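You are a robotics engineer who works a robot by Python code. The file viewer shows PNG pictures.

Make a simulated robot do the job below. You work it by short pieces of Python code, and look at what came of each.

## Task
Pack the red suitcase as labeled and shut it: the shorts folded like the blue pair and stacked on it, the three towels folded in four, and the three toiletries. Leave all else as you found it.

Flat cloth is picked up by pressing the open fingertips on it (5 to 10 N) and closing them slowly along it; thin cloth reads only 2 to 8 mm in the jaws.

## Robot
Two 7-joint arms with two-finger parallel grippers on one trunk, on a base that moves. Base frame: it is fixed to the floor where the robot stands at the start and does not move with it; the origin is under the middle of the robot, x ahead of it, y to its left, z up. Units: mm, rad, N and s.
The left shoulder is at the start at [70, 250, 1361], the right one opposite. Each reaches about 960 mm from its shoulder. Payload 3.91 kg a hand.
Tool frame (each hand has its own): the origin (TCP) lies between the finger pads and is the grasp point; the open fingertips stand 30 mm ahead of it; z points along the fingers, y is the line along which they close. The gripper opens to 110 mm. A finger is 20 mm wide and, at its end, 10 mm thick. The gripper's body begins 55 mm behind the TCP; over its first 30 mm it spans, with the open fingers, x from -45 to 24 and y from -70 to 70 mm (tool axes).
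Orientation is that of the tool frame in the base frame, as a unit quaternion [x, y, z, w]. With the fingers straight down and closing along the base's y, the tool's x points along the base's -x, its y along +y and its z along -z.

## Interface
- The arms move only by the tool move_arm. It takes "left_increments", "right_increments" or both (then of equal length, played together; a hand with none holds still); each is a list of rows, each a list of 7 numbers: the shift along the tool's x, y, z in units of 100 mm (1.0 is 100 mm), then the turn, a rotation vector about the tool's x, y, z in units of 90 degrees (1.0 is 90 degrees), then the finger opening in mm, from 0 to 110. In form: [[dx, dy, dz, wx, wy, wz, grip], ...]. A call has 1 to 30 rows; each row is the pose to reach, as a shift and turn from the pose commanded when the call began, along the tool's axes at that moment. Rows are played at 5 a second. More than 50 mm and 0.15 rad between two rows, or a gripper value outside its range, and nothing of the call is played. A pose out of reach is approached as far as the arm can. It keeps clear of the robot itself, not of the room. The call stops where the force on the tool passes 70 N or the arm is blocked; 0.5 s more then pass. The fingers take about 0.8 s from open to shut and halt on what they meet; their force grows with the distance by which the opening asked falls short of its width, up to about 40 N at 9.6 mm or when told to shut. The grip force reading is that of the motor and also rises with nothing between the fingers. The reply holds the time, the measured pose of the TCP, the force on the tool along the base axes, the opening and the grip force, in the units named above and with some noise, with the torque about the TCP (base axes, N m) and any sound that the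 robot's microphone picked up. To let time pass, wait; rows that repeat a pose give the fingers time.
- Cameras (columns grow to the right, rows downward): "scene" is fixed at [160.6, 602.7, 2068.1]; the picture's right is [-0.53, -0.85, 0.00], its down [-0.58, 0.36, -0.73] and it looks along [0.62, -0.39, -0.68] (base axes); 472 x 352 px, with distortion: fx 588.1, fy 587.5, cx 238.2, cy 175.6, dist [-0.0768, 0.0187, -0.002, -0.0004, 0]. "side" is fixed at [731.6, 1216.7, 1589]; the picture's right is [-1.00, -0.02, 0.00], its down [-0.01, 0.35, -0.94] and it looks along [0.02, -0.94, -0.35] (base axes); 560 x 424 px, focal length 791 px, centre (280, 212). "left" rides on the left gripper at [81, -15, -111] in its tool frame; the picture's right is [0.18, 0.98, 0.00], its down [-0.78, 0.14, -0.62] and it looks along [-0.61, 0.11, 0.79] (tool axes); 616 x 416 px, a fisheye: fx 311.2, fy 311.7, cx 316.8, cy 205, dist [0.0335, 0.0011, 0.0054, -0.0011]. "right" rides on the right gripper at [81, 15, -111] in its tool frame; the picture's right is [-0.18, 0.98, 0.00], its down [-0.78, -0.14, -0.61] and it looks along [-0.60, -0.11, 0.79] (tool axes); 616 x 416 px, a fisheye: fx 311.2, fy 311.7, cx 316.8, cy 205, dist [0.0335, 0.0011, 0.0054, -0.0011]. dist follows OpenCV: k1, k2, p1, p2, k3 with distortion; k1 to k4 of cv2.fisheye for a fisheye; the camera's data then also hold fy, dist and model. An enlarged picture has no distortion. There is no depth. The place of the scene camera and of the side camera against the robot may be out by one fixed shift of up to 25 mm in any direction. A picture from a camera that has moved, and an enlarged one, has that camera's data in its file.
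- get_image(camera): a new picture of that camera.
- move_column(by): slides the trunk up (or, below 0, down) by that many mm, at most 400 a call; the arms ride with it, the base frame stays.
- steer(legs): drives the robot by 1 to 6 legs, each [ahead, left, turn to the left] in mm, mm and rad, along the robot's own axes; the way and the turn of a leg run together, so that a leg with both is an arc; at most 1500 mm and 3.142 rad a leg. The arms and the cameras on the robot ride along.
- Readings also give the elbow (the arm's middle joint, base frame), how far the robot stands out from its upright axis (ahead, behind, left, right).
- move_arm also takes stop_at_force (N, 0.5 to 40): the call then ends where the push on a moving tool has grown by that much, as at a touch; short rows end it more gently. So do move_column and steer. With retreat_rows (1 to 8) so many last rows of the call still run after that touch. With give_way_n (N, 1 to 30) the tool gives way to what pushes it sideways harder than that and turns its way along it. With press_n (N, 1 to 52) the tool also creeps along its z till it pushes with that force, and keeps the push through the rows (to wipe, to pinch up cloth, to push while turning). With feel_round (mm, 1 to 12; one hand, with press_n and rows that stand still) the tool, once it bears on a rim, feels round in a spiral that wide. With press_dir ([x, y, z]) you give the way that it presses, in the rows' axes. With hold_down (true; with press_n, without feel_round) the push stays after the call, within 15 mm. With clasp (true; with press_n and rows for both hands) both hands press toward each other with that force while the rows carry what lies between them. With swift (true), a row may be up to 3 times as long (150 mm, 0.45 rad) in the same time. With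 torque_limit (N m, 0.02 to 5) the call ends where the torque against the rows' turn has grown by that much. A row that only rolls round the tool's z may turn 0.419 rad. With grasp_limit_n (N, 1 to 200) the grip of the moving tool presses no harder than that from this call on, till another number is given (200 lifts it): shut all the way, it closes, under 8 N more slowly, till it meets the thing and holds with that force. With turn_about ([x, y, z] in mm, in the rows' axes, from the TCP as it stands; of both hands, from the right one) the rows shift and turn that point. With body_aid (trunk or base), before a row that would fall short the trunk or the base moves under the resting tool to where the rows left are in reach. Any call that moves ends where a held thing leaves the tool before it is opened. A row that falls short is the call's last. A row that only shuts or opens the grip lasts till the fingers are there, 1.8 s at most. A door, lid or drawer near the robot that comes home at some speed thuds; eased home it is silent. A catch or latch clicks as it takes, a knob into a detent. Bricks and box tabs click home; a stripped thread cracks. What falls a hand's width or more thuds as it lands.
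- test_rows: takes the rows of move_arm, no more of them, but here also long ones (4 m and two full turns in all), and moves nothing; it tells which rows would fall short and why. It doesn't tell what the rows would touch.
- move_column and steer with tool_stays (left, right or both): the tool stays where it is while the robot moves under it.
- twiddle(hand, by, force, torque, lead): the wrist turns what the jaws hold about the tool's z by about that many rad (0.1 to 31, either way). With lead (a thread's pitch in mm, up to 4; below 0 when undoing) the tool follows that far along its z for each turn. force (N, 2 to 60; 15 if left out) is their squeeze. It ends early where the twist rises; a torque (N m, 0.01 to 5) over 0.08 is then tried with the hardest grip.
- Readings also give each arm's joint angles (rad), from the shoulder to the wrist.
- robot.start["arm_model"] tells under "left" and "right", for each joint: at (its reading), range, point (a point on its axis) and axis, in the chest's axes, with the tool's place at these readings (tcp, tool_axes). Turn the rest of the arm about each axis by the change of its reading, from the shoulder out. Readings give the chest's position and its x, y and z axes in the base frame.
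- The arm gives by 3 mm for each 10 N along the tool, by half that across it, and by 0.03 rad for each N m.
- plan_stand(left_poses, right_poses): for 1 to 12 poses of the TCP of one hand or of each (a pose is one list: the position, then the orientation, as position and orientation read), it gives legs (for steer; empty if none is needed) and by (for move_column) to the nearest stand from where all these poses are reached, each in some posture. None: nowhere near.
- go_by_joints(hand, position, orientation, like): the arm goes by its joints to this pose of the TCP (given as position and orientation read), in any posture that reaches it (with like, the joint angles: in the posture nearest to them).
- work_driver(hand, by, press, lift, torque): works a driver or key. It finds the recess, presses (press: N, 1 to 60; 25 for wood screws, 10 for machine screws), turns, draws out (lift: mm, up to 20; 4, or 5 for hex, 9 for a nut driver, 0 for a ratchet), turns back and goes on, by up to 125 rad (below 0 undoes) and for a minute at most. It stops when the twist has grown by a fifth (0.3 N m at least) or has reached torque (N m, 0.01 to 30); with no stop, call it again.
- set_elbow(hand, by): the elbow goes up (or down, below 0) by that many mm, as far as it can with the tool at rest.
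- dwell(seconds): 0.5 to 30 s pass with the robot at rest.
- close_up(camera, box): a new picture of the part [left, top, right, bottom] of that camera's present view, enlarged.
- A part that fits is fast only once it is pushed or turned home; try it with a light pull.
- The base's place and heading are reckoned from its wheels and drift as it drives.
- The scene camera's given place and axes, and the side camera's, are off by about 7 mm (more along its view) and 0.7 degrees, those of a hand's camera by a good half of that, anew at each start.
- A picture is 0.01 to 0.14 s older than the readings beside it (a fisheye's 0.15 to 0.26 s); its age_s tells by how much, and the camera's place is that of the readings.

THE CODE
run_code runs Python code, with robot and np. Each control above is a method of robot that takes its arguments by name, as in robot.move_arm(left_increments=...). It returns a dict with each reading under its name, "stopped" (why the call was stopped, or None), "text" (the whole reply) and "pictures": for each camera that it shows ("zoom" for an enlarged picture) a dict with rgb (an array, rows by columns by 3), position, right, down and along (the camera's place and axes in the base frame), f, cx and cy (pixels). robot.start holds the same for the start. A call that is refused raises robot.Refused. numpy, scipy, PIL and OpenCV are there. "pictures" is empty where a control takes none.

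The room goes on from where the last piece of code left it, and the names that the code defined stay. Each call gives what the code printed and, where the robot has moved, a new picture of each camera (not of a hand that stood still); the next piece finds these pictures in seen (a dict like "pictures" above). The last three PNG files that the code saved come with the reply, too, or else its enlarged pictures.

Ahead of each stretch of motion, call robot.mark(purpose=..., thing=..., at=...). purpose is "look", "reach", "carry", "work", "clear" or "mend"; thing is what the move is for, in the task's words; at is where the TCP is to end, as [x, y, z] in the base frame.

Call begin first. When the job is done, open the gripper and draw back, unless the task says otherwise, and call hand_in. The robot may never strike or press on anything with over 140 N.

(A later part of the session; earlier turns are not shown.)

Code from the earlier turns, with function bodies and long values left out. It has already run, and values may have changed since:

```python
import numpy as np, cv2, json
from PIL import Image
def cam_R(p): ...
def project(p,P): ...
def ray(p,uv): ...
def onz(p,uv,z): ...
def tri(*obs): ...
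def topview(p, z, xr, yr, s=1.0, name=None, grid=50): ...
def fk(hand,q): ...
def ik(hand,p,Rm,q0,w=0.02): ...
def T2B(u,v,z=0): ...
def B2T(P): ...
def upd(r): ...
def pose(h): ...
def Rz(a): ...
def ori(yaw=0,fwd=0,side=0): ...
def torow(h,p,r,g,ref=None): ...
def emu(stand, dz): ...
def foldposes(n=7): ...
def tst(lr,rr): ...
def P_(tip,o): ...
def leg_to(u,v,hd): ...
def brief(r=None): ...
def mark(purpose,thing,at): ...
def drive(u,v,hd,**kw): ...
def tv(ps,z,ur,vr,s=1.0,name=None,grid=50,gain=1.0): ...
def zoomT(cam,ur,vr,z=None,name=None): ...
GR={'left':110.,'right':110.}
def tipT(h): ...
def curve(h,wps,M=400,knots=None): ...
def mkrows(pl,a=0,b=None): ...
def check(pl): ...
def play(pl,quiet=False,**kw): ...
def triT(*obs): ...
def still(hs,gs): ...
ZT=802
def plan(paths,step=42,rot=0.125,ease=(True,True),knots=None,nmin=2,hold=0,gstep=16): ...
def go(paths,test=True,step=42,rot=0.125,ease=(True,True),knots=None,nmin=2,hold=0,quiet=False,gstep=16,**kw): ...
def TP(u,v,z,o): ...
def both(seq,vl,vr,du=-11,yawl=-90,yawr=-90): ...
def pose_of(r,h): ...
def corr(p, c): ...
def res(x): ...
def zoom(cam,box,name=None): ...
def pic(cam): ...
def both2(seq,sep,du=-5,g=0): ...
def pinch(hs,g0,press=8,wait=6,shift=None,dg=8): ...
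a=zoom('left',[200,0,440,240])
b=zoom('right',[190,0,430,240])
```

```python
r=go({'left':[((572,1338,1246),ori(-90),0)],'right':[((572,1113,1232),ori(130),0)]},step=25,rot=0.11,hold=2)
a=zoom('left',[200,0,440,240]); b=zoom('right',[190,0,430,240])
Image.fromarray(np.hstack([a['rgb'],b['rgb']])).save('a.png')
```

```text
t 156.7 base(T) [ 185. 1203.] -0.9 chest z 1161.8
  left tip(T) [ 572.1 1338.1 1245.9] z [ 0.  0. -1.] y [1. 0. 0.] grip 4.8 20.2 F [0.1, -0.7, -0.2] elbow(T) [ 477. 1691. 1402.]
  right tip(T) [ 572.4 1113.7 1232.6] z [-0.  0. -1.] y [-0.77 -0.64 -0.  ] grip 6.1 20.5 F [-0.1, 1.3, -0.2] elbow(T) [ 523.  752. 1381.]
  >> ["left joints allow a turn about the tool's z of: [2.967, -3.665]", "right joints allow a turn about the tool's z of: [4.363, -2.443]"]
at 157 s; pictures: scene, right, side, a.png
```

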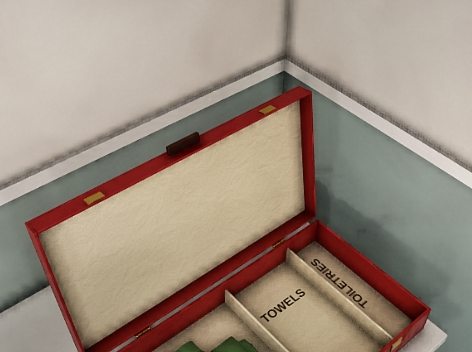

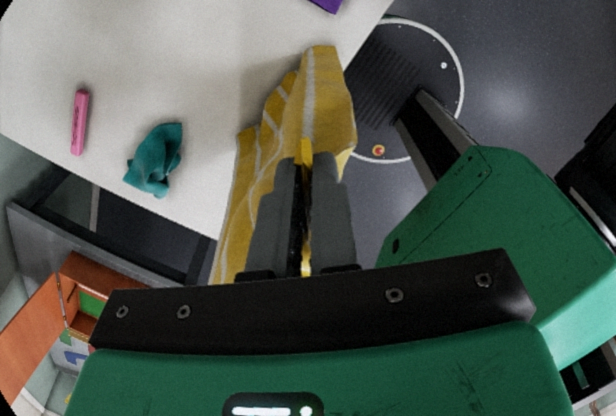

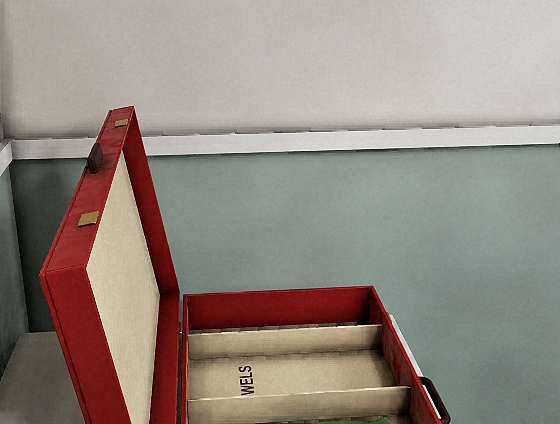

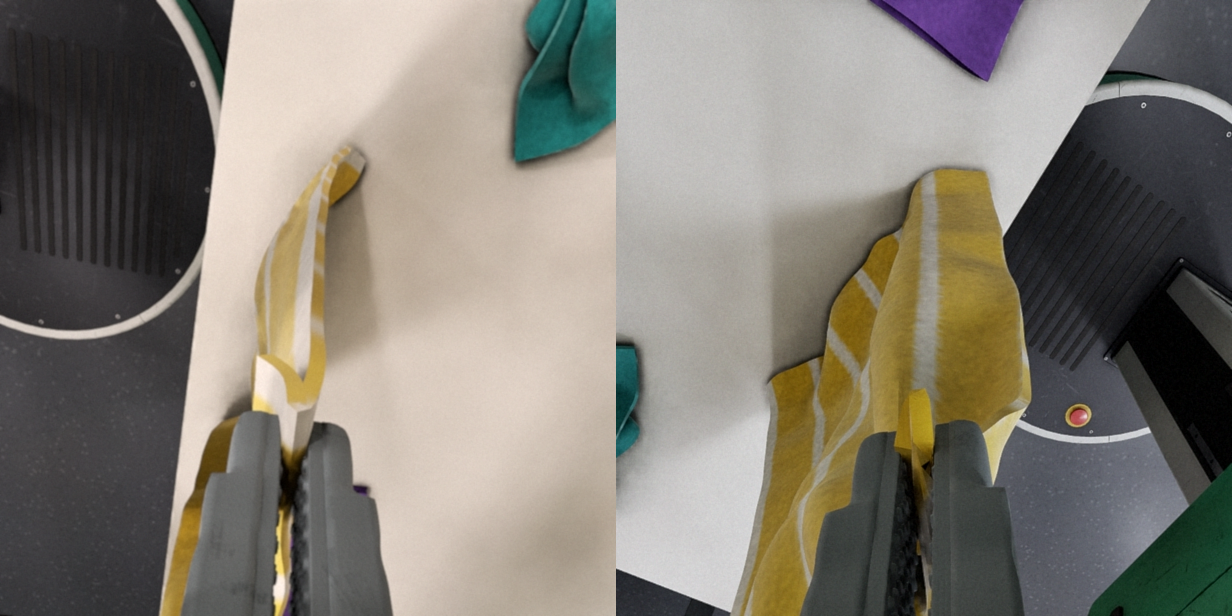

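```python
seq=[(592,1278),(630,1262),(690,1215),(790,1125),(890,1022)]
r=go({'left':[((u,1338,z),ori(-90),0) for u,z in seq],'right':[((u,1116,z-16),ori(135),0) for u,z in seq]},step=26)
a=zoom('left',[30,0,440,240]); b=zoom('right',[220,0,600,280])
Image.fromarray(np.hstack([a['rgb'],b['rgb']])).save('b.png')
A=tv([a],ZT+4,(520,980),(1000,1420),1.5,None,grid=25,gain=1.2); B=tv([b],ZT+4,(520,980),(1000,1420),1.5,None,grid=25,gain=1.2)
Image.fromarray(np.hstack([A,B])).save('a.png')
```

```text
t 161.6 base(T) [ 185. 1203.] -0.9 chest z 1162.0
  left tip(T) [ 891.2 1337.2 1023.8] z [ 0. -0. -1.] y [ 1. -0.  0.] grip 4.8 20.4 F [0.2, -0.5, -0.1] elbow(T) [ 619. 1595. 1271.]
  right tip(T) [ 891.  1116.9 1006.6] z [ 0.01 -0.   -1.  ] y [-0.7  -0.71 -0.  ] grip 6.1 20.4 F [-0.1, 0.5, -0.1] elbow(T) [ 633.  844. 1238.]
  >> ["left joints allow a turn about the tool's z of: [2.269, -4.014]", "right joints allow a turn about the tool's z of: [4.712, -1.396]"]
at 162 s; pictures: scene, right, left, side, b.png, a.png
```

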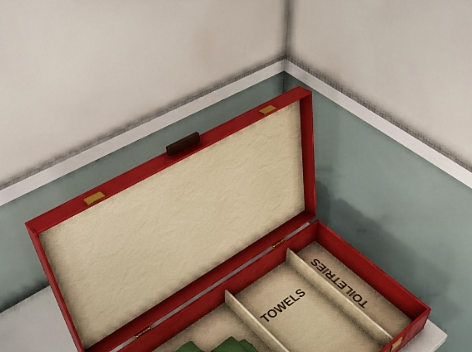

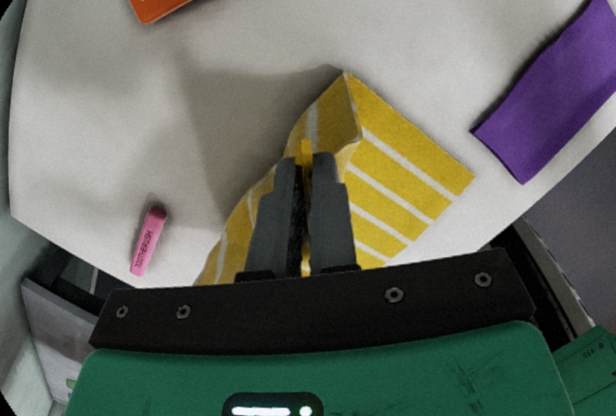

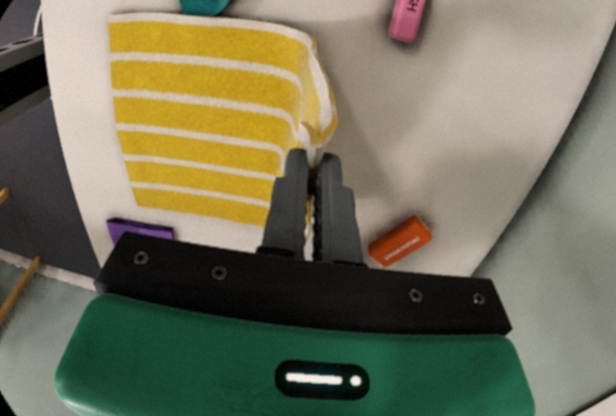

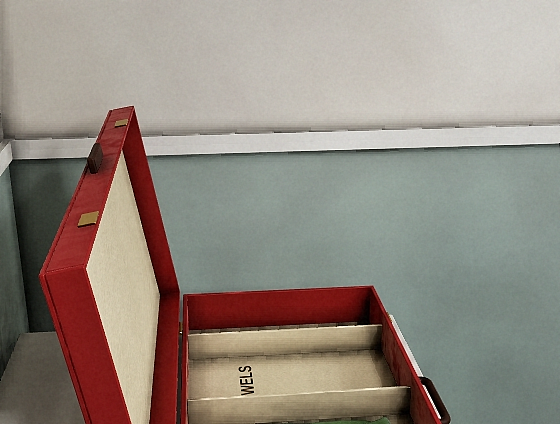

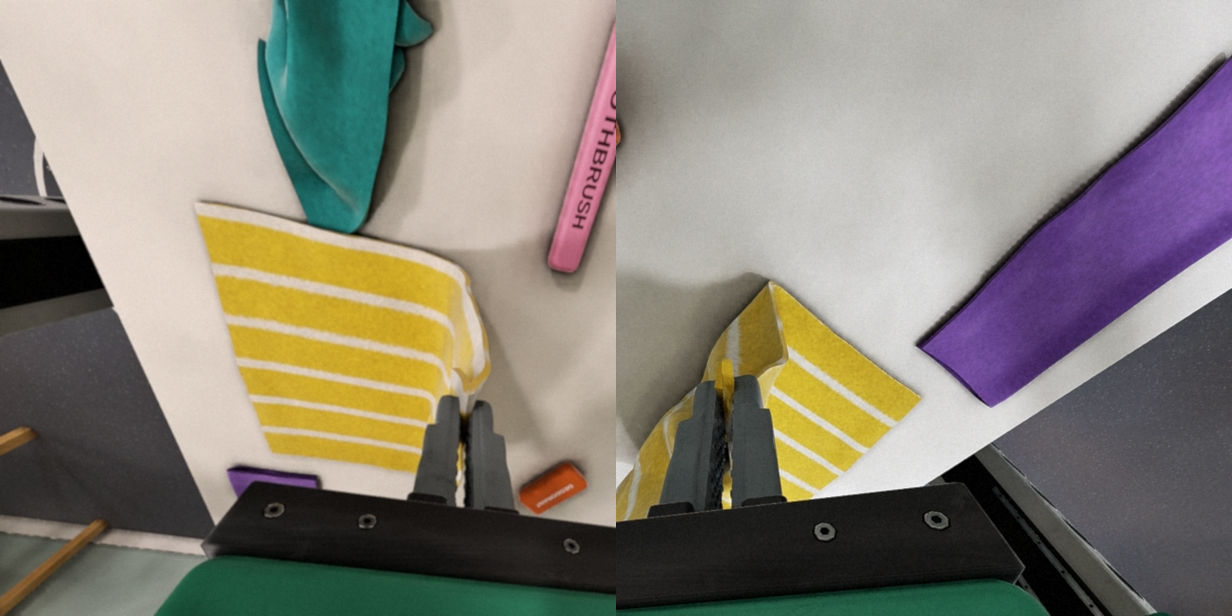

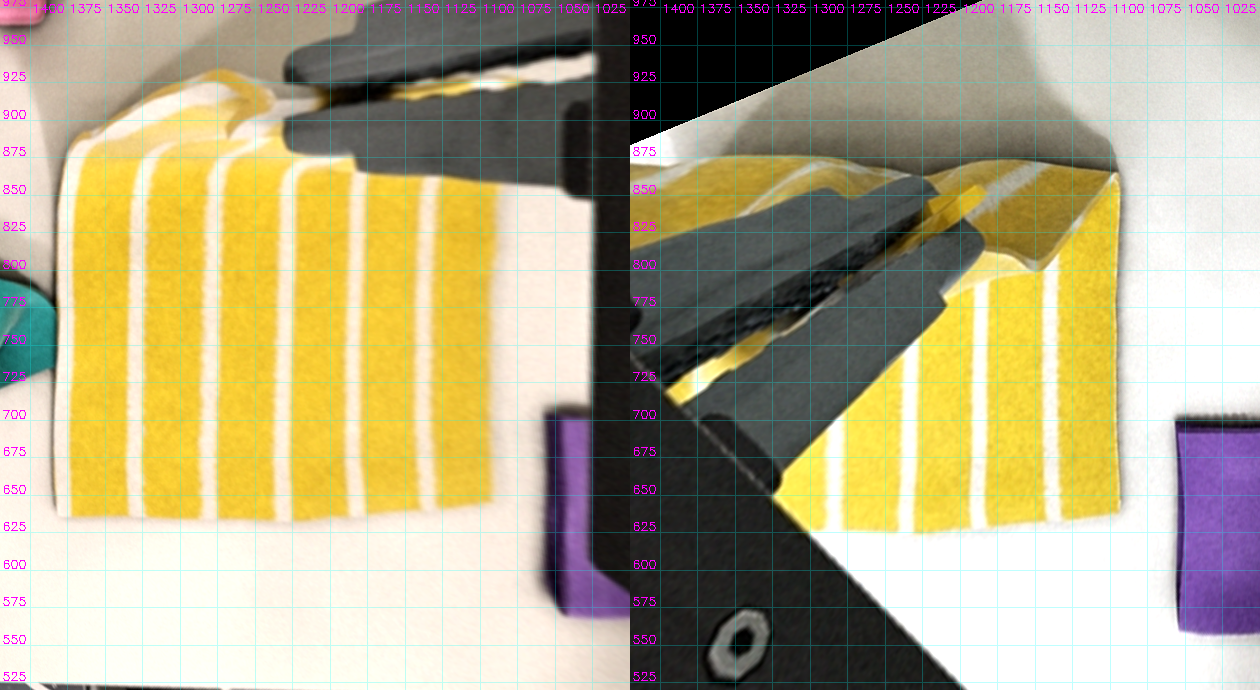

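```python
r=go({'left':[((800,1350,985),ori(-90),0),((730,1360,905),ori(-90),0),((694,1363,835),ori(-90),0)],
      'right':[((790,1130,975),ori(130),0),((715,1140,900),ori(122),0),((672,1143,840),ori(115),0)]},step=26)
a=zoom('left',[130,0,560,240]); b=zoom('right',[80,0,500,280])
Image.fromarray(np.hstack([a['rgb'],b['rgb']])).save('b.png')
A=tv([a],ZT+8,(560,980),(1040,1460),1.5,None,grid=25,gain=1.2); B=tv([b],ZT+8,(560,980),(1000,1420),1.5,None,grid=25,gain=1.2)
Image.fromarray(np.hstack([A,B])).save('a.png')
```

```text
t 165.4 base(T) [ 185. 1203.] -0.9 chest z 1160.9
  left tip(T) [ 693.5 1362.7  834.7] z [-0. -0. -1.] y [ 1.  0. -0.] grip 4.8 20.9 F [0.3, 0.0, 0.0] elbow(T) [ 585. 1683. 1211.]
  right tip(T) [ 672.  1143.9  840.8] z [-0.01  0.   -1.  ] y [-0.91 -0.42  0.01] grip 5.8 20.3 F [0.1, 0.1, 0.1] elbow(T) [ 623.  795. 1179.]
  >> ["left joints allow a turn about the tool's z of: [2.618, -3.142]", "right joints allow a turn about the tool's z of: [3.491, -2.443]"]
at 165 s; pictures: scene, right, left, side, b.png, a.png
```

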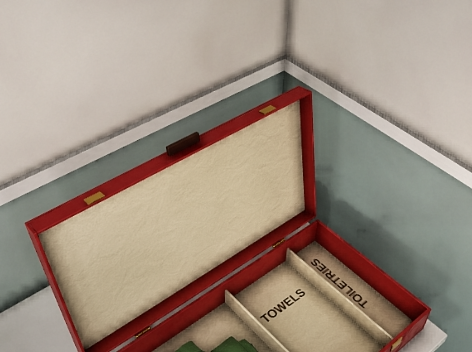

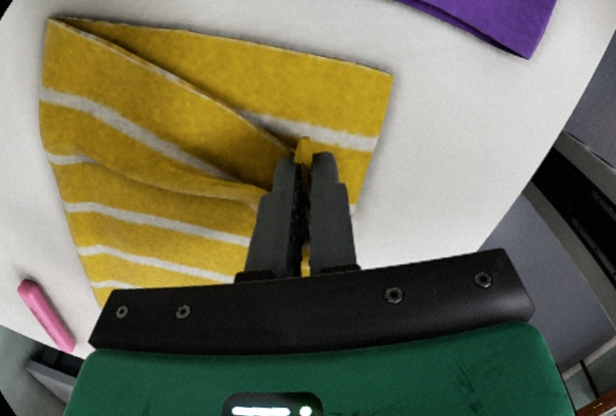

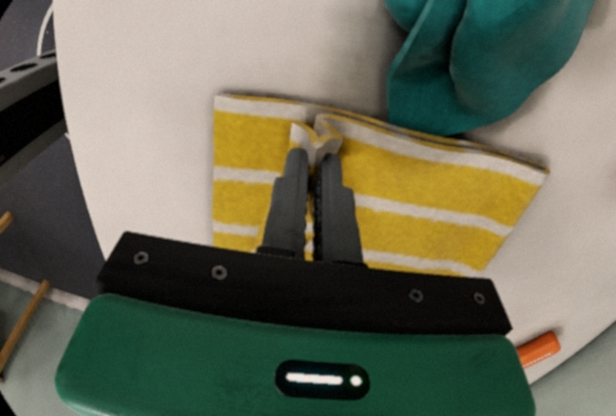

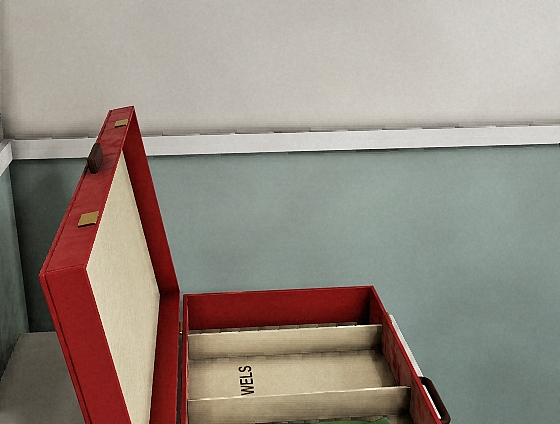

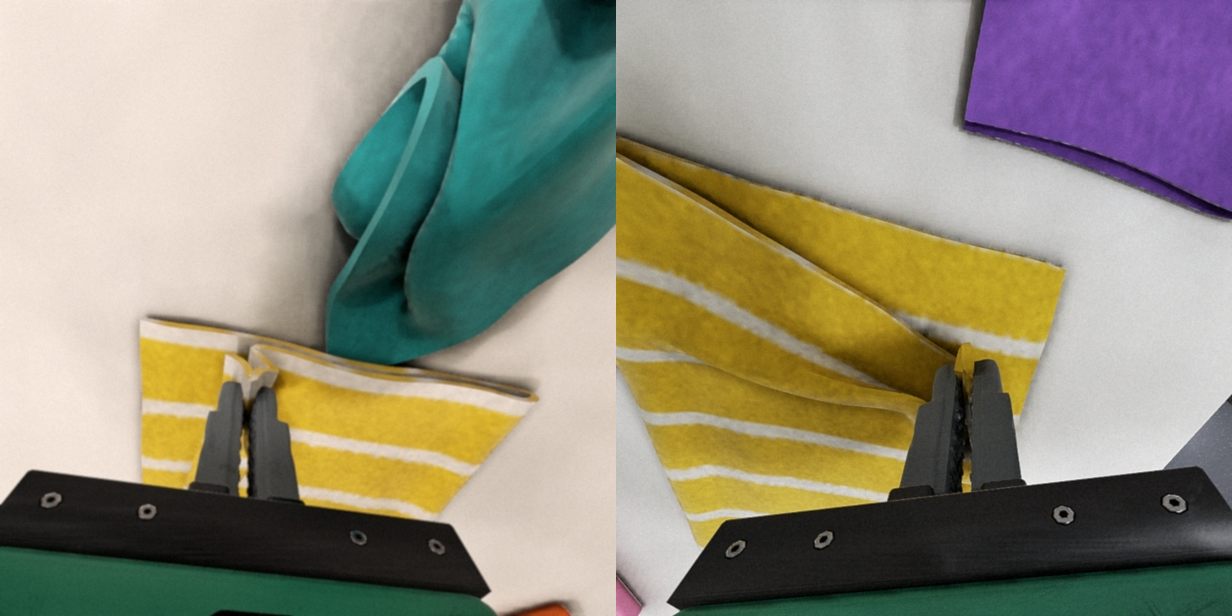

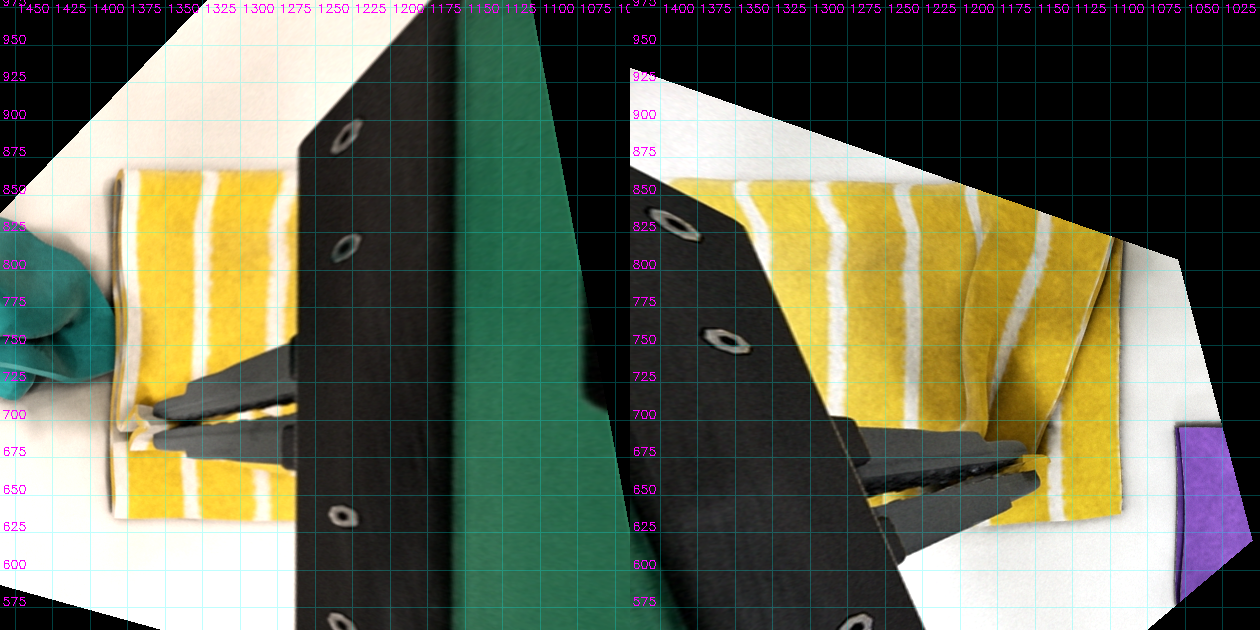

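```python
r=go({'left':[((690,1365,815),ori(-90),0)],'right':[((657,1141,818),ori(100),0)]},step=14,rot=0.1)
mark('clear','yellow towel',T2B(690,1360,950))
r=go({'left':[((680,1365,815),None,28),((672,1365,835),None,40),((690,1380,930),ori(-90),44)],
      'right':[((655,1139,820),None,26),((652,1130,850),None,34),((670,1130,930),ori(90),40)]},knots=[0,0.3,0.5,1],gstep=10)
a=zoom('left',[130,0,560,240]); b=zoom('right',[80,0,500,280])
Image.fromarray(np.hstack([a['rgb'],b['rgb']])).save('b.png')
A=tv([a],ZT+8,(560,980),(1040,1460),1.5,None,grid=25,gain=1.2); B=tv([b],ZT+8,(560,980),(1000,1420),1.5,None,grid=25,gain=1.2)
Image.fromarray(np.hstack([A,B])).save('a.png')
```

```text
t 166.6 base(T) [ 185. 1203.] -0.9 chest z 1161.0
  left tip(T) [ 689.9 1364.3  816.2] z [ 0.  0. -1.] y [1. 0. 0.] grip 4.8 19.9 F [0.8, -0.3, 1.8] elbow(T) [ 588. 1683. 1200.]
  right tip(T) [ 656.5 1140.6  818.1] z [ 0.01  0.   -1.  ] y [-0.98 -0.17 -0.01] grip 5.8 20.6 F [0.1, 0.3, 0.1] elbow(T) [ 621.  792. 1163.]
  >> ["left joints allow a turn about the tool's z of: [2.618, -3.142]", "right joints allow a turn about the tool's z of: [3.316, -2.793]"]
t 168.8 base(T) [ 185. 1203.] -0.9 chest z 1162.3
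  left tip(T) [ 691.1 1380.4  928.9] z [-0.  0. -1.] y [ 1.  0. -0.] grip 43.8 0.0 F [0.0, 0.2, -0.7] elbow(T) [ 555. 1710. 1257.]
  right tip(T) [ 670.3 1130.9  930.7] z [-0.   -0.01 -1.  ] y [-1. -0.  0.] grip 41.3 0.0 F [0.1, 0.1, -0.2] elbow(T) [ 607.  773. 1226.]
  >> ["left joints allow a turn about the tool's z of: [2.618, -3.491]", "right joints allow a turn about the tool's z of: [3.142, -2.793]"]
at 169 s; pictures: scene, right, left, side, b.png, a.png
```

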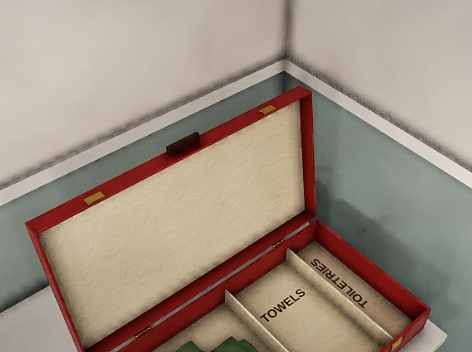

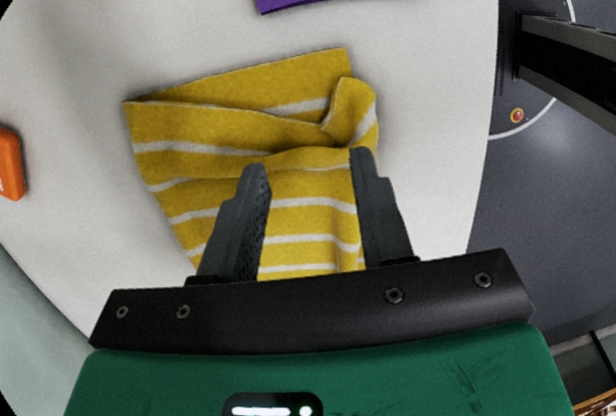

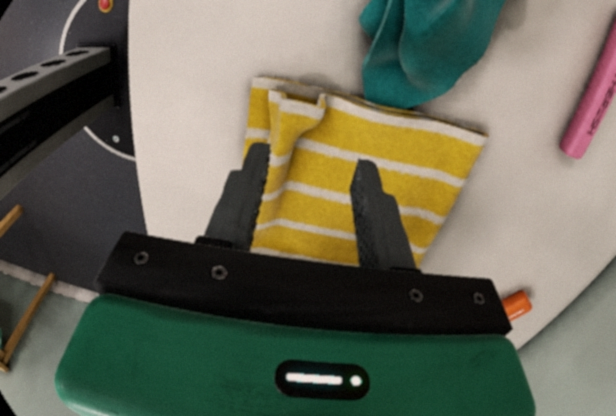

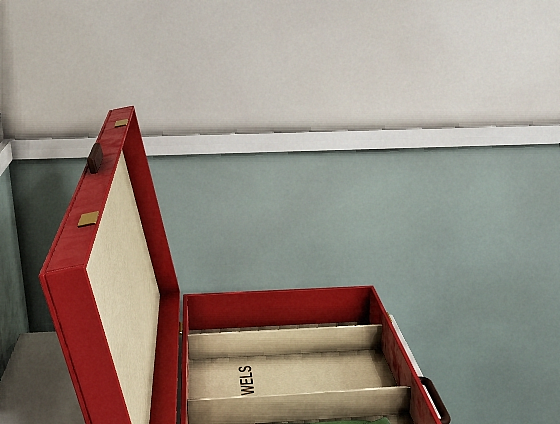

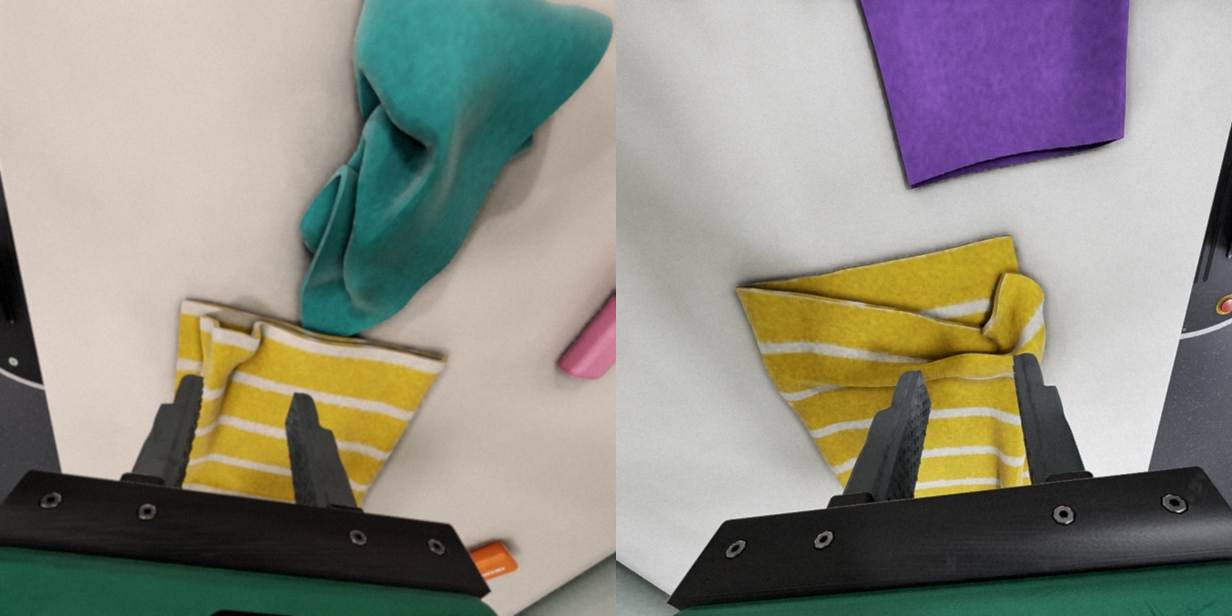

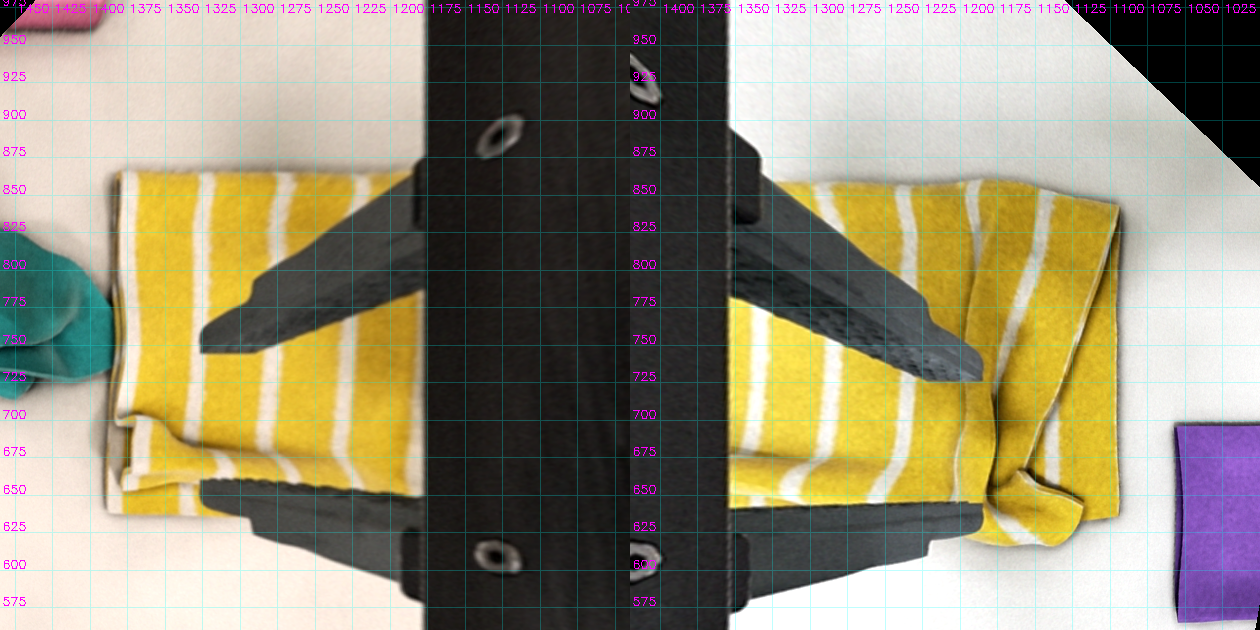

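```python
a=zoom('left',[235,60,365,190]); b=zoom('right',[280,40,410,180])
Image.fromarray(np.hstack([a['rgb'],b['rgb']])).save('b.png')
A=tv([a],ZT+8,(590,760),(1280,1420),4,None,grid=10,gain=1.2); B=tv([b],ZT+8,(590,760),(1080,1220),4,None,grid=10,gain=1.2)
Image.fromarray(np.hstack([A,B])).save('a.png')
```

```text
at 169 s; pictures: b.png, a.png
```

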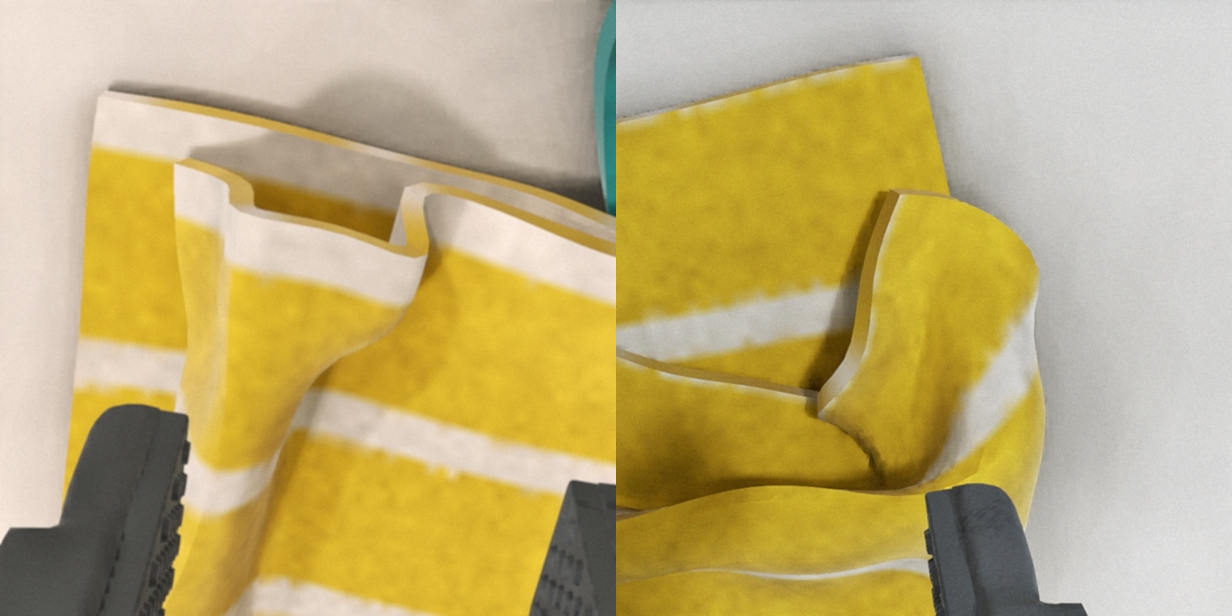

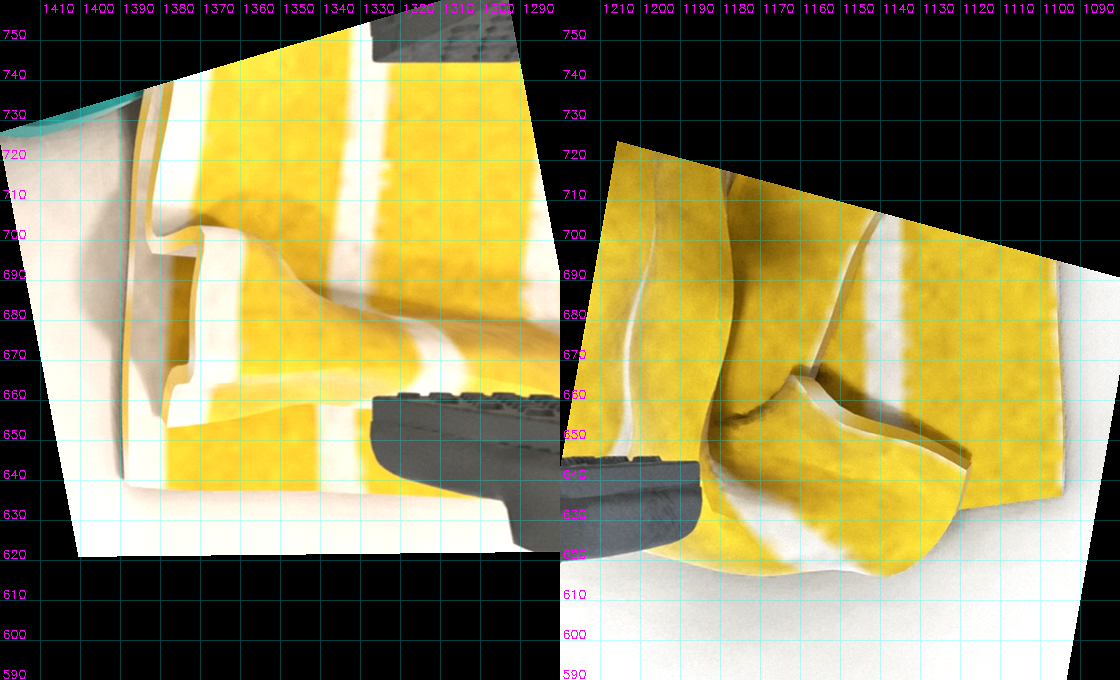

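```python
mark('mend','yellow towel',T2B(635,1126,839))
r=go({'left':[((682,1367,860),ori(-90),42),((681,1366,812),ori(-90),42)],
      'right':[((637,1126,860),ori(90),52),((636,1126,809.5),ori(90),52)]},step=30,knots=[0,0.6,1])
r=upd(robot.move_arm(left_increments=[[0,0,0,0,0,0,g] for g in (30,18,0,0)],right_increments=[[0,0,0,0,0,0,g] for g in (36,20,0,0)],grasp_limit_n=20)); GR.update(left=0.,right=0.); brief(r)
a=zoom('left',[200,40,440,260])['rgb']; b=zoom('right',[190,40,430,260])['rgb']
Image.fromarray(np.hstack([a,b])).save('a.png')
```

```text
t 170.6 base(T) [ 185. 1203.] -0.9 chest z 1160.8
  left tip(T) [ 680.6 1365.5  812.6] z [-0.  0. -1.] y [ 1.   -0.01 -0.  ] grip 41.0 0.2 F [0.2, 0.3, 0.7] elbow(T) [ 586. 1684. 1198.]
  right tip(T) [ 635.9 1126.9  809.2] z [-0.  0. -1.] y [-1.  0.  0.] grip 50.6 0.1 F [0.0, 0.2, 0.3] elbow(T) [ 614.  777. 1158.]
  >> ["left joints allow a turn about the tool's z of: [2.793, -3.142]", "right joints allow a turn about the tool's z of: [2.967, -2.967]"]
t 174.5 base(T) [ 185. 1203.] -0.9 chest z 1161.0
  left tip(T) [ 680.2 1365.5  813. ] z [-0.  0. -1.] y [ 1.   -0.01 -0.  ] grip 8.3 20.5 F [0.4, 0.2, 2.4] elbow(T) [ 586. 1684. 1201.]
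  right tip(T) [ 636.2 1126.4  809.1] z [-0.  0. -1.] y [-1.  0.  0.] grip 5.1 20.9 F [0.0, 0.3, 0.2] elbow(T) [ 614.  777. 1158.]
at 174 s; pictures: scene, right, left, side, a.png
```

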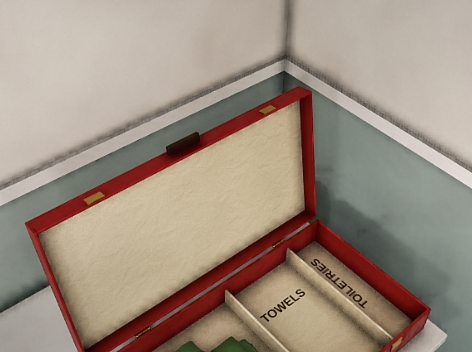

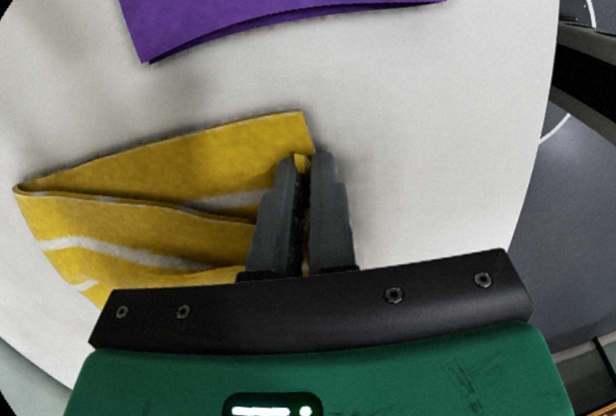

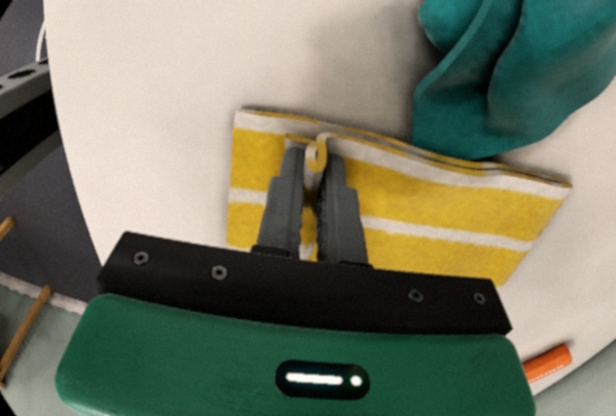

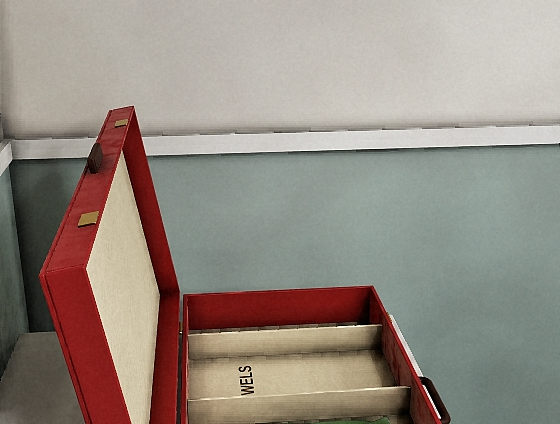

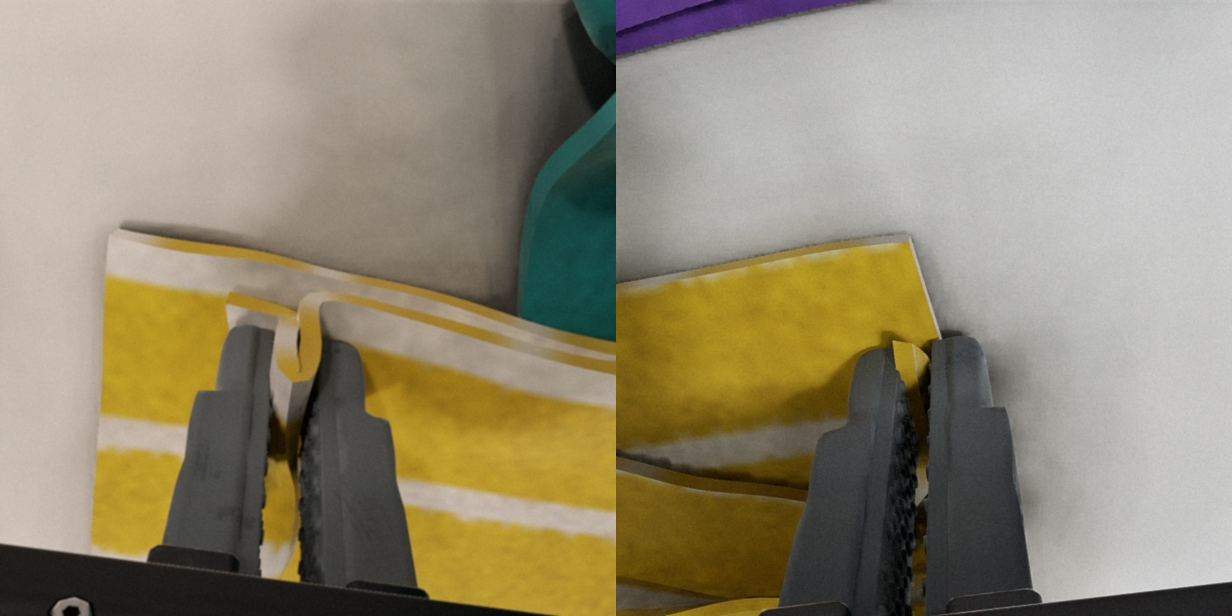

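```python
r=go({'left':[((715,1366,880),ori(-90),0),((800,1366,950),ori(-90),0),((882,1366,958),ori(-90),0)],
      'right':[((680,1113,890),ori(80),0),((785,1108,990),ori(70),0),((882,1108,1008),ori(70),0)]},step=28,knots=[0,0.33,0.72,1])
a=zoom('left',[30,0,440,240]); b=zoom('right',[200,0,600,280])
Image.fromarray(np.hstack([a['rgb'],b['rgb']])).save('b.png')
A=tv([a],ZT+4,(560,980),(1000,1420),1.5,None,grid=25,gain=1.2); B=tv([b],ZT+4,(560,980),(1000,1420),1.5,None,grid=25,gain=1.2)
Image.fromarray(np.hstack([A,B])).save('a.png')
```

```text
t 177.7 base(T) [ 185. 1203.] -0.9 chest z 1162.4
  left tip(T) [ 881.9 1366.3  957.5] z [ 0.  0. -1.] y [1. 0. 0.] grip 7.7 19.2 F [0.9, -2.6, 0.0] elbow(T) [ 615. 1621. 1247.]
  right tip(T) [ 882.1 1109.  1008.5] z [ 0. -0. -1.] y [-0.94  0.34 -0.  ] grip 5.1 21.0 F [-0.3, 2.4, -0.7] elbow(T) [ 629.  833. 1244.]
  >> ["left joints allow a turn about the tool's z of: [2.269, -3.84]", "right joints allow a turn about the tool's z of: [3.665, -2.618]"]
at 178 s; pictures: scene, right, left, side, b.png, a.png
```

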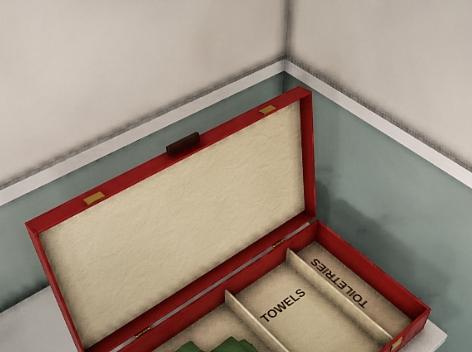

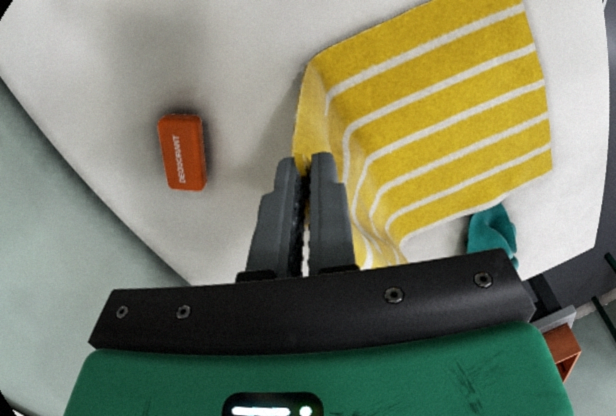

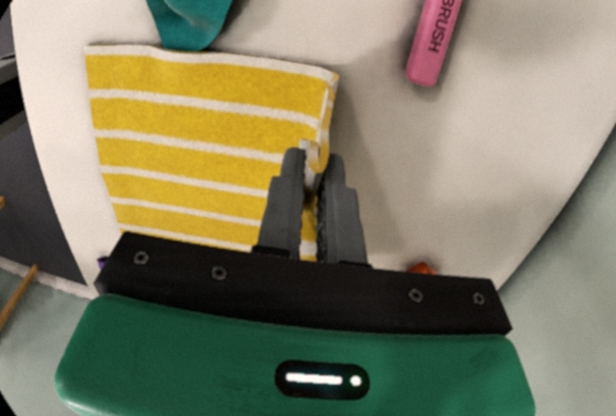

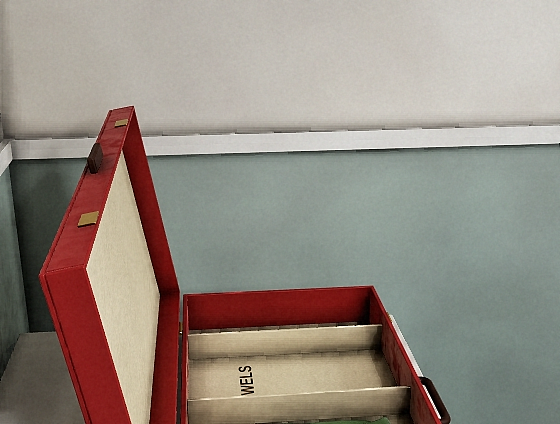

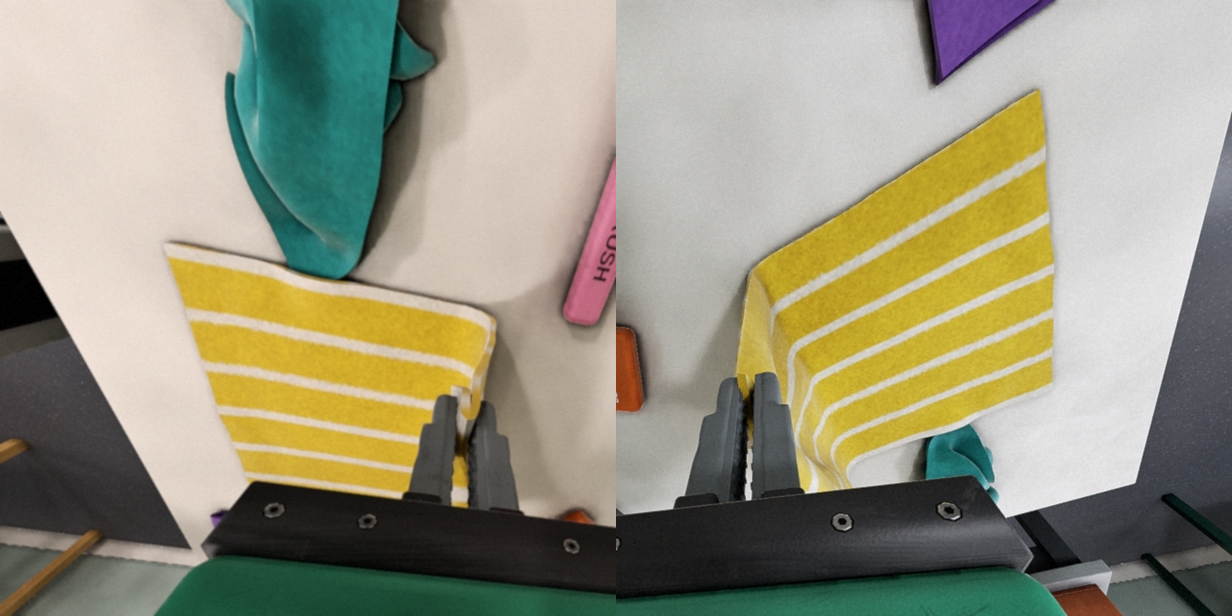

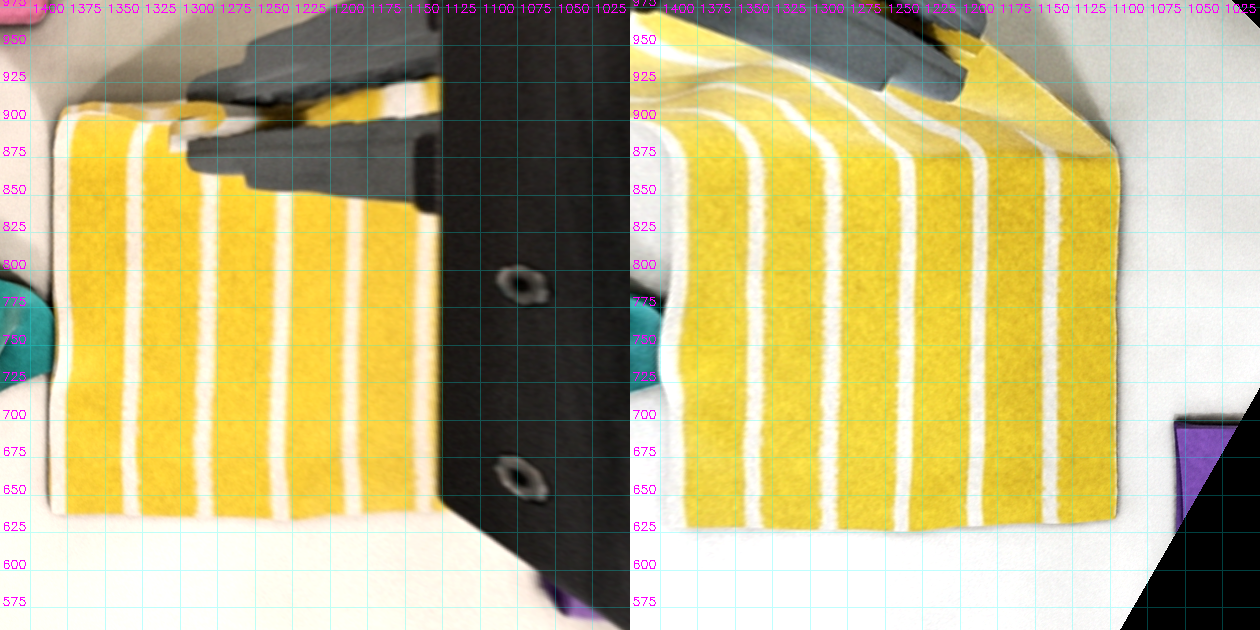

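```python
r=go({'left':[((800,1366,940),ori(-90),0),((735,1366,880),ori(-90),0),((705,1366,816),ori(-90),0)],
      'right':[((780,1110,985),ori(70),0),((692,1110,905),ori(66),0),((652,1111,816),ori(62),0)]},step=26,knots=[0,0.35,0.7,1])
a=zoom('left',[130,0,560,240]); b=zoom('right',[80,0,500,280])
Image.fromarray(np.hstack([a['rgb'],b['rgb']])).save('b.png')
A=tv([a],ZT+8,(560,980),(1040,1460),1.5,None,grid=25,gain=1.2); B=tv([b],ZT+8,(560,980),(1000,1420),1.5,None,grid=25,gain=1.2)
Image.fromarray(np.hstack([A,B])).save('a.png')
```

```text
t 181.9 base(T) [ 185. 1203.] -0.9 chest z 1162.5
  left tip(T) [ 705.5 1366.2  815.7] z [ 0.  0. -1.] y [1. 0. 0.] grip 7.7 19.0 F [0.6, 0.1, 0.8] elbow(T) [ 591. 1680. 1199.]
  right tip(T) [ 650.9 1111.3  815.9] z [-0. -0. -1.] y [-0.88  0.47 -0.  ] grip 5.1 21.0 F [-0.1, 0.5, 0.2] elbow(T) [ 609.  766. 1166.]
  >> ["left joints allow a turn about the tool's z of: [2.618, -3.316]", "right joints allow a turn about the tool's z of: [2.618, -3.316]"]
at 182 s; pictures: scene, right, left, side, b.png, a.png
```

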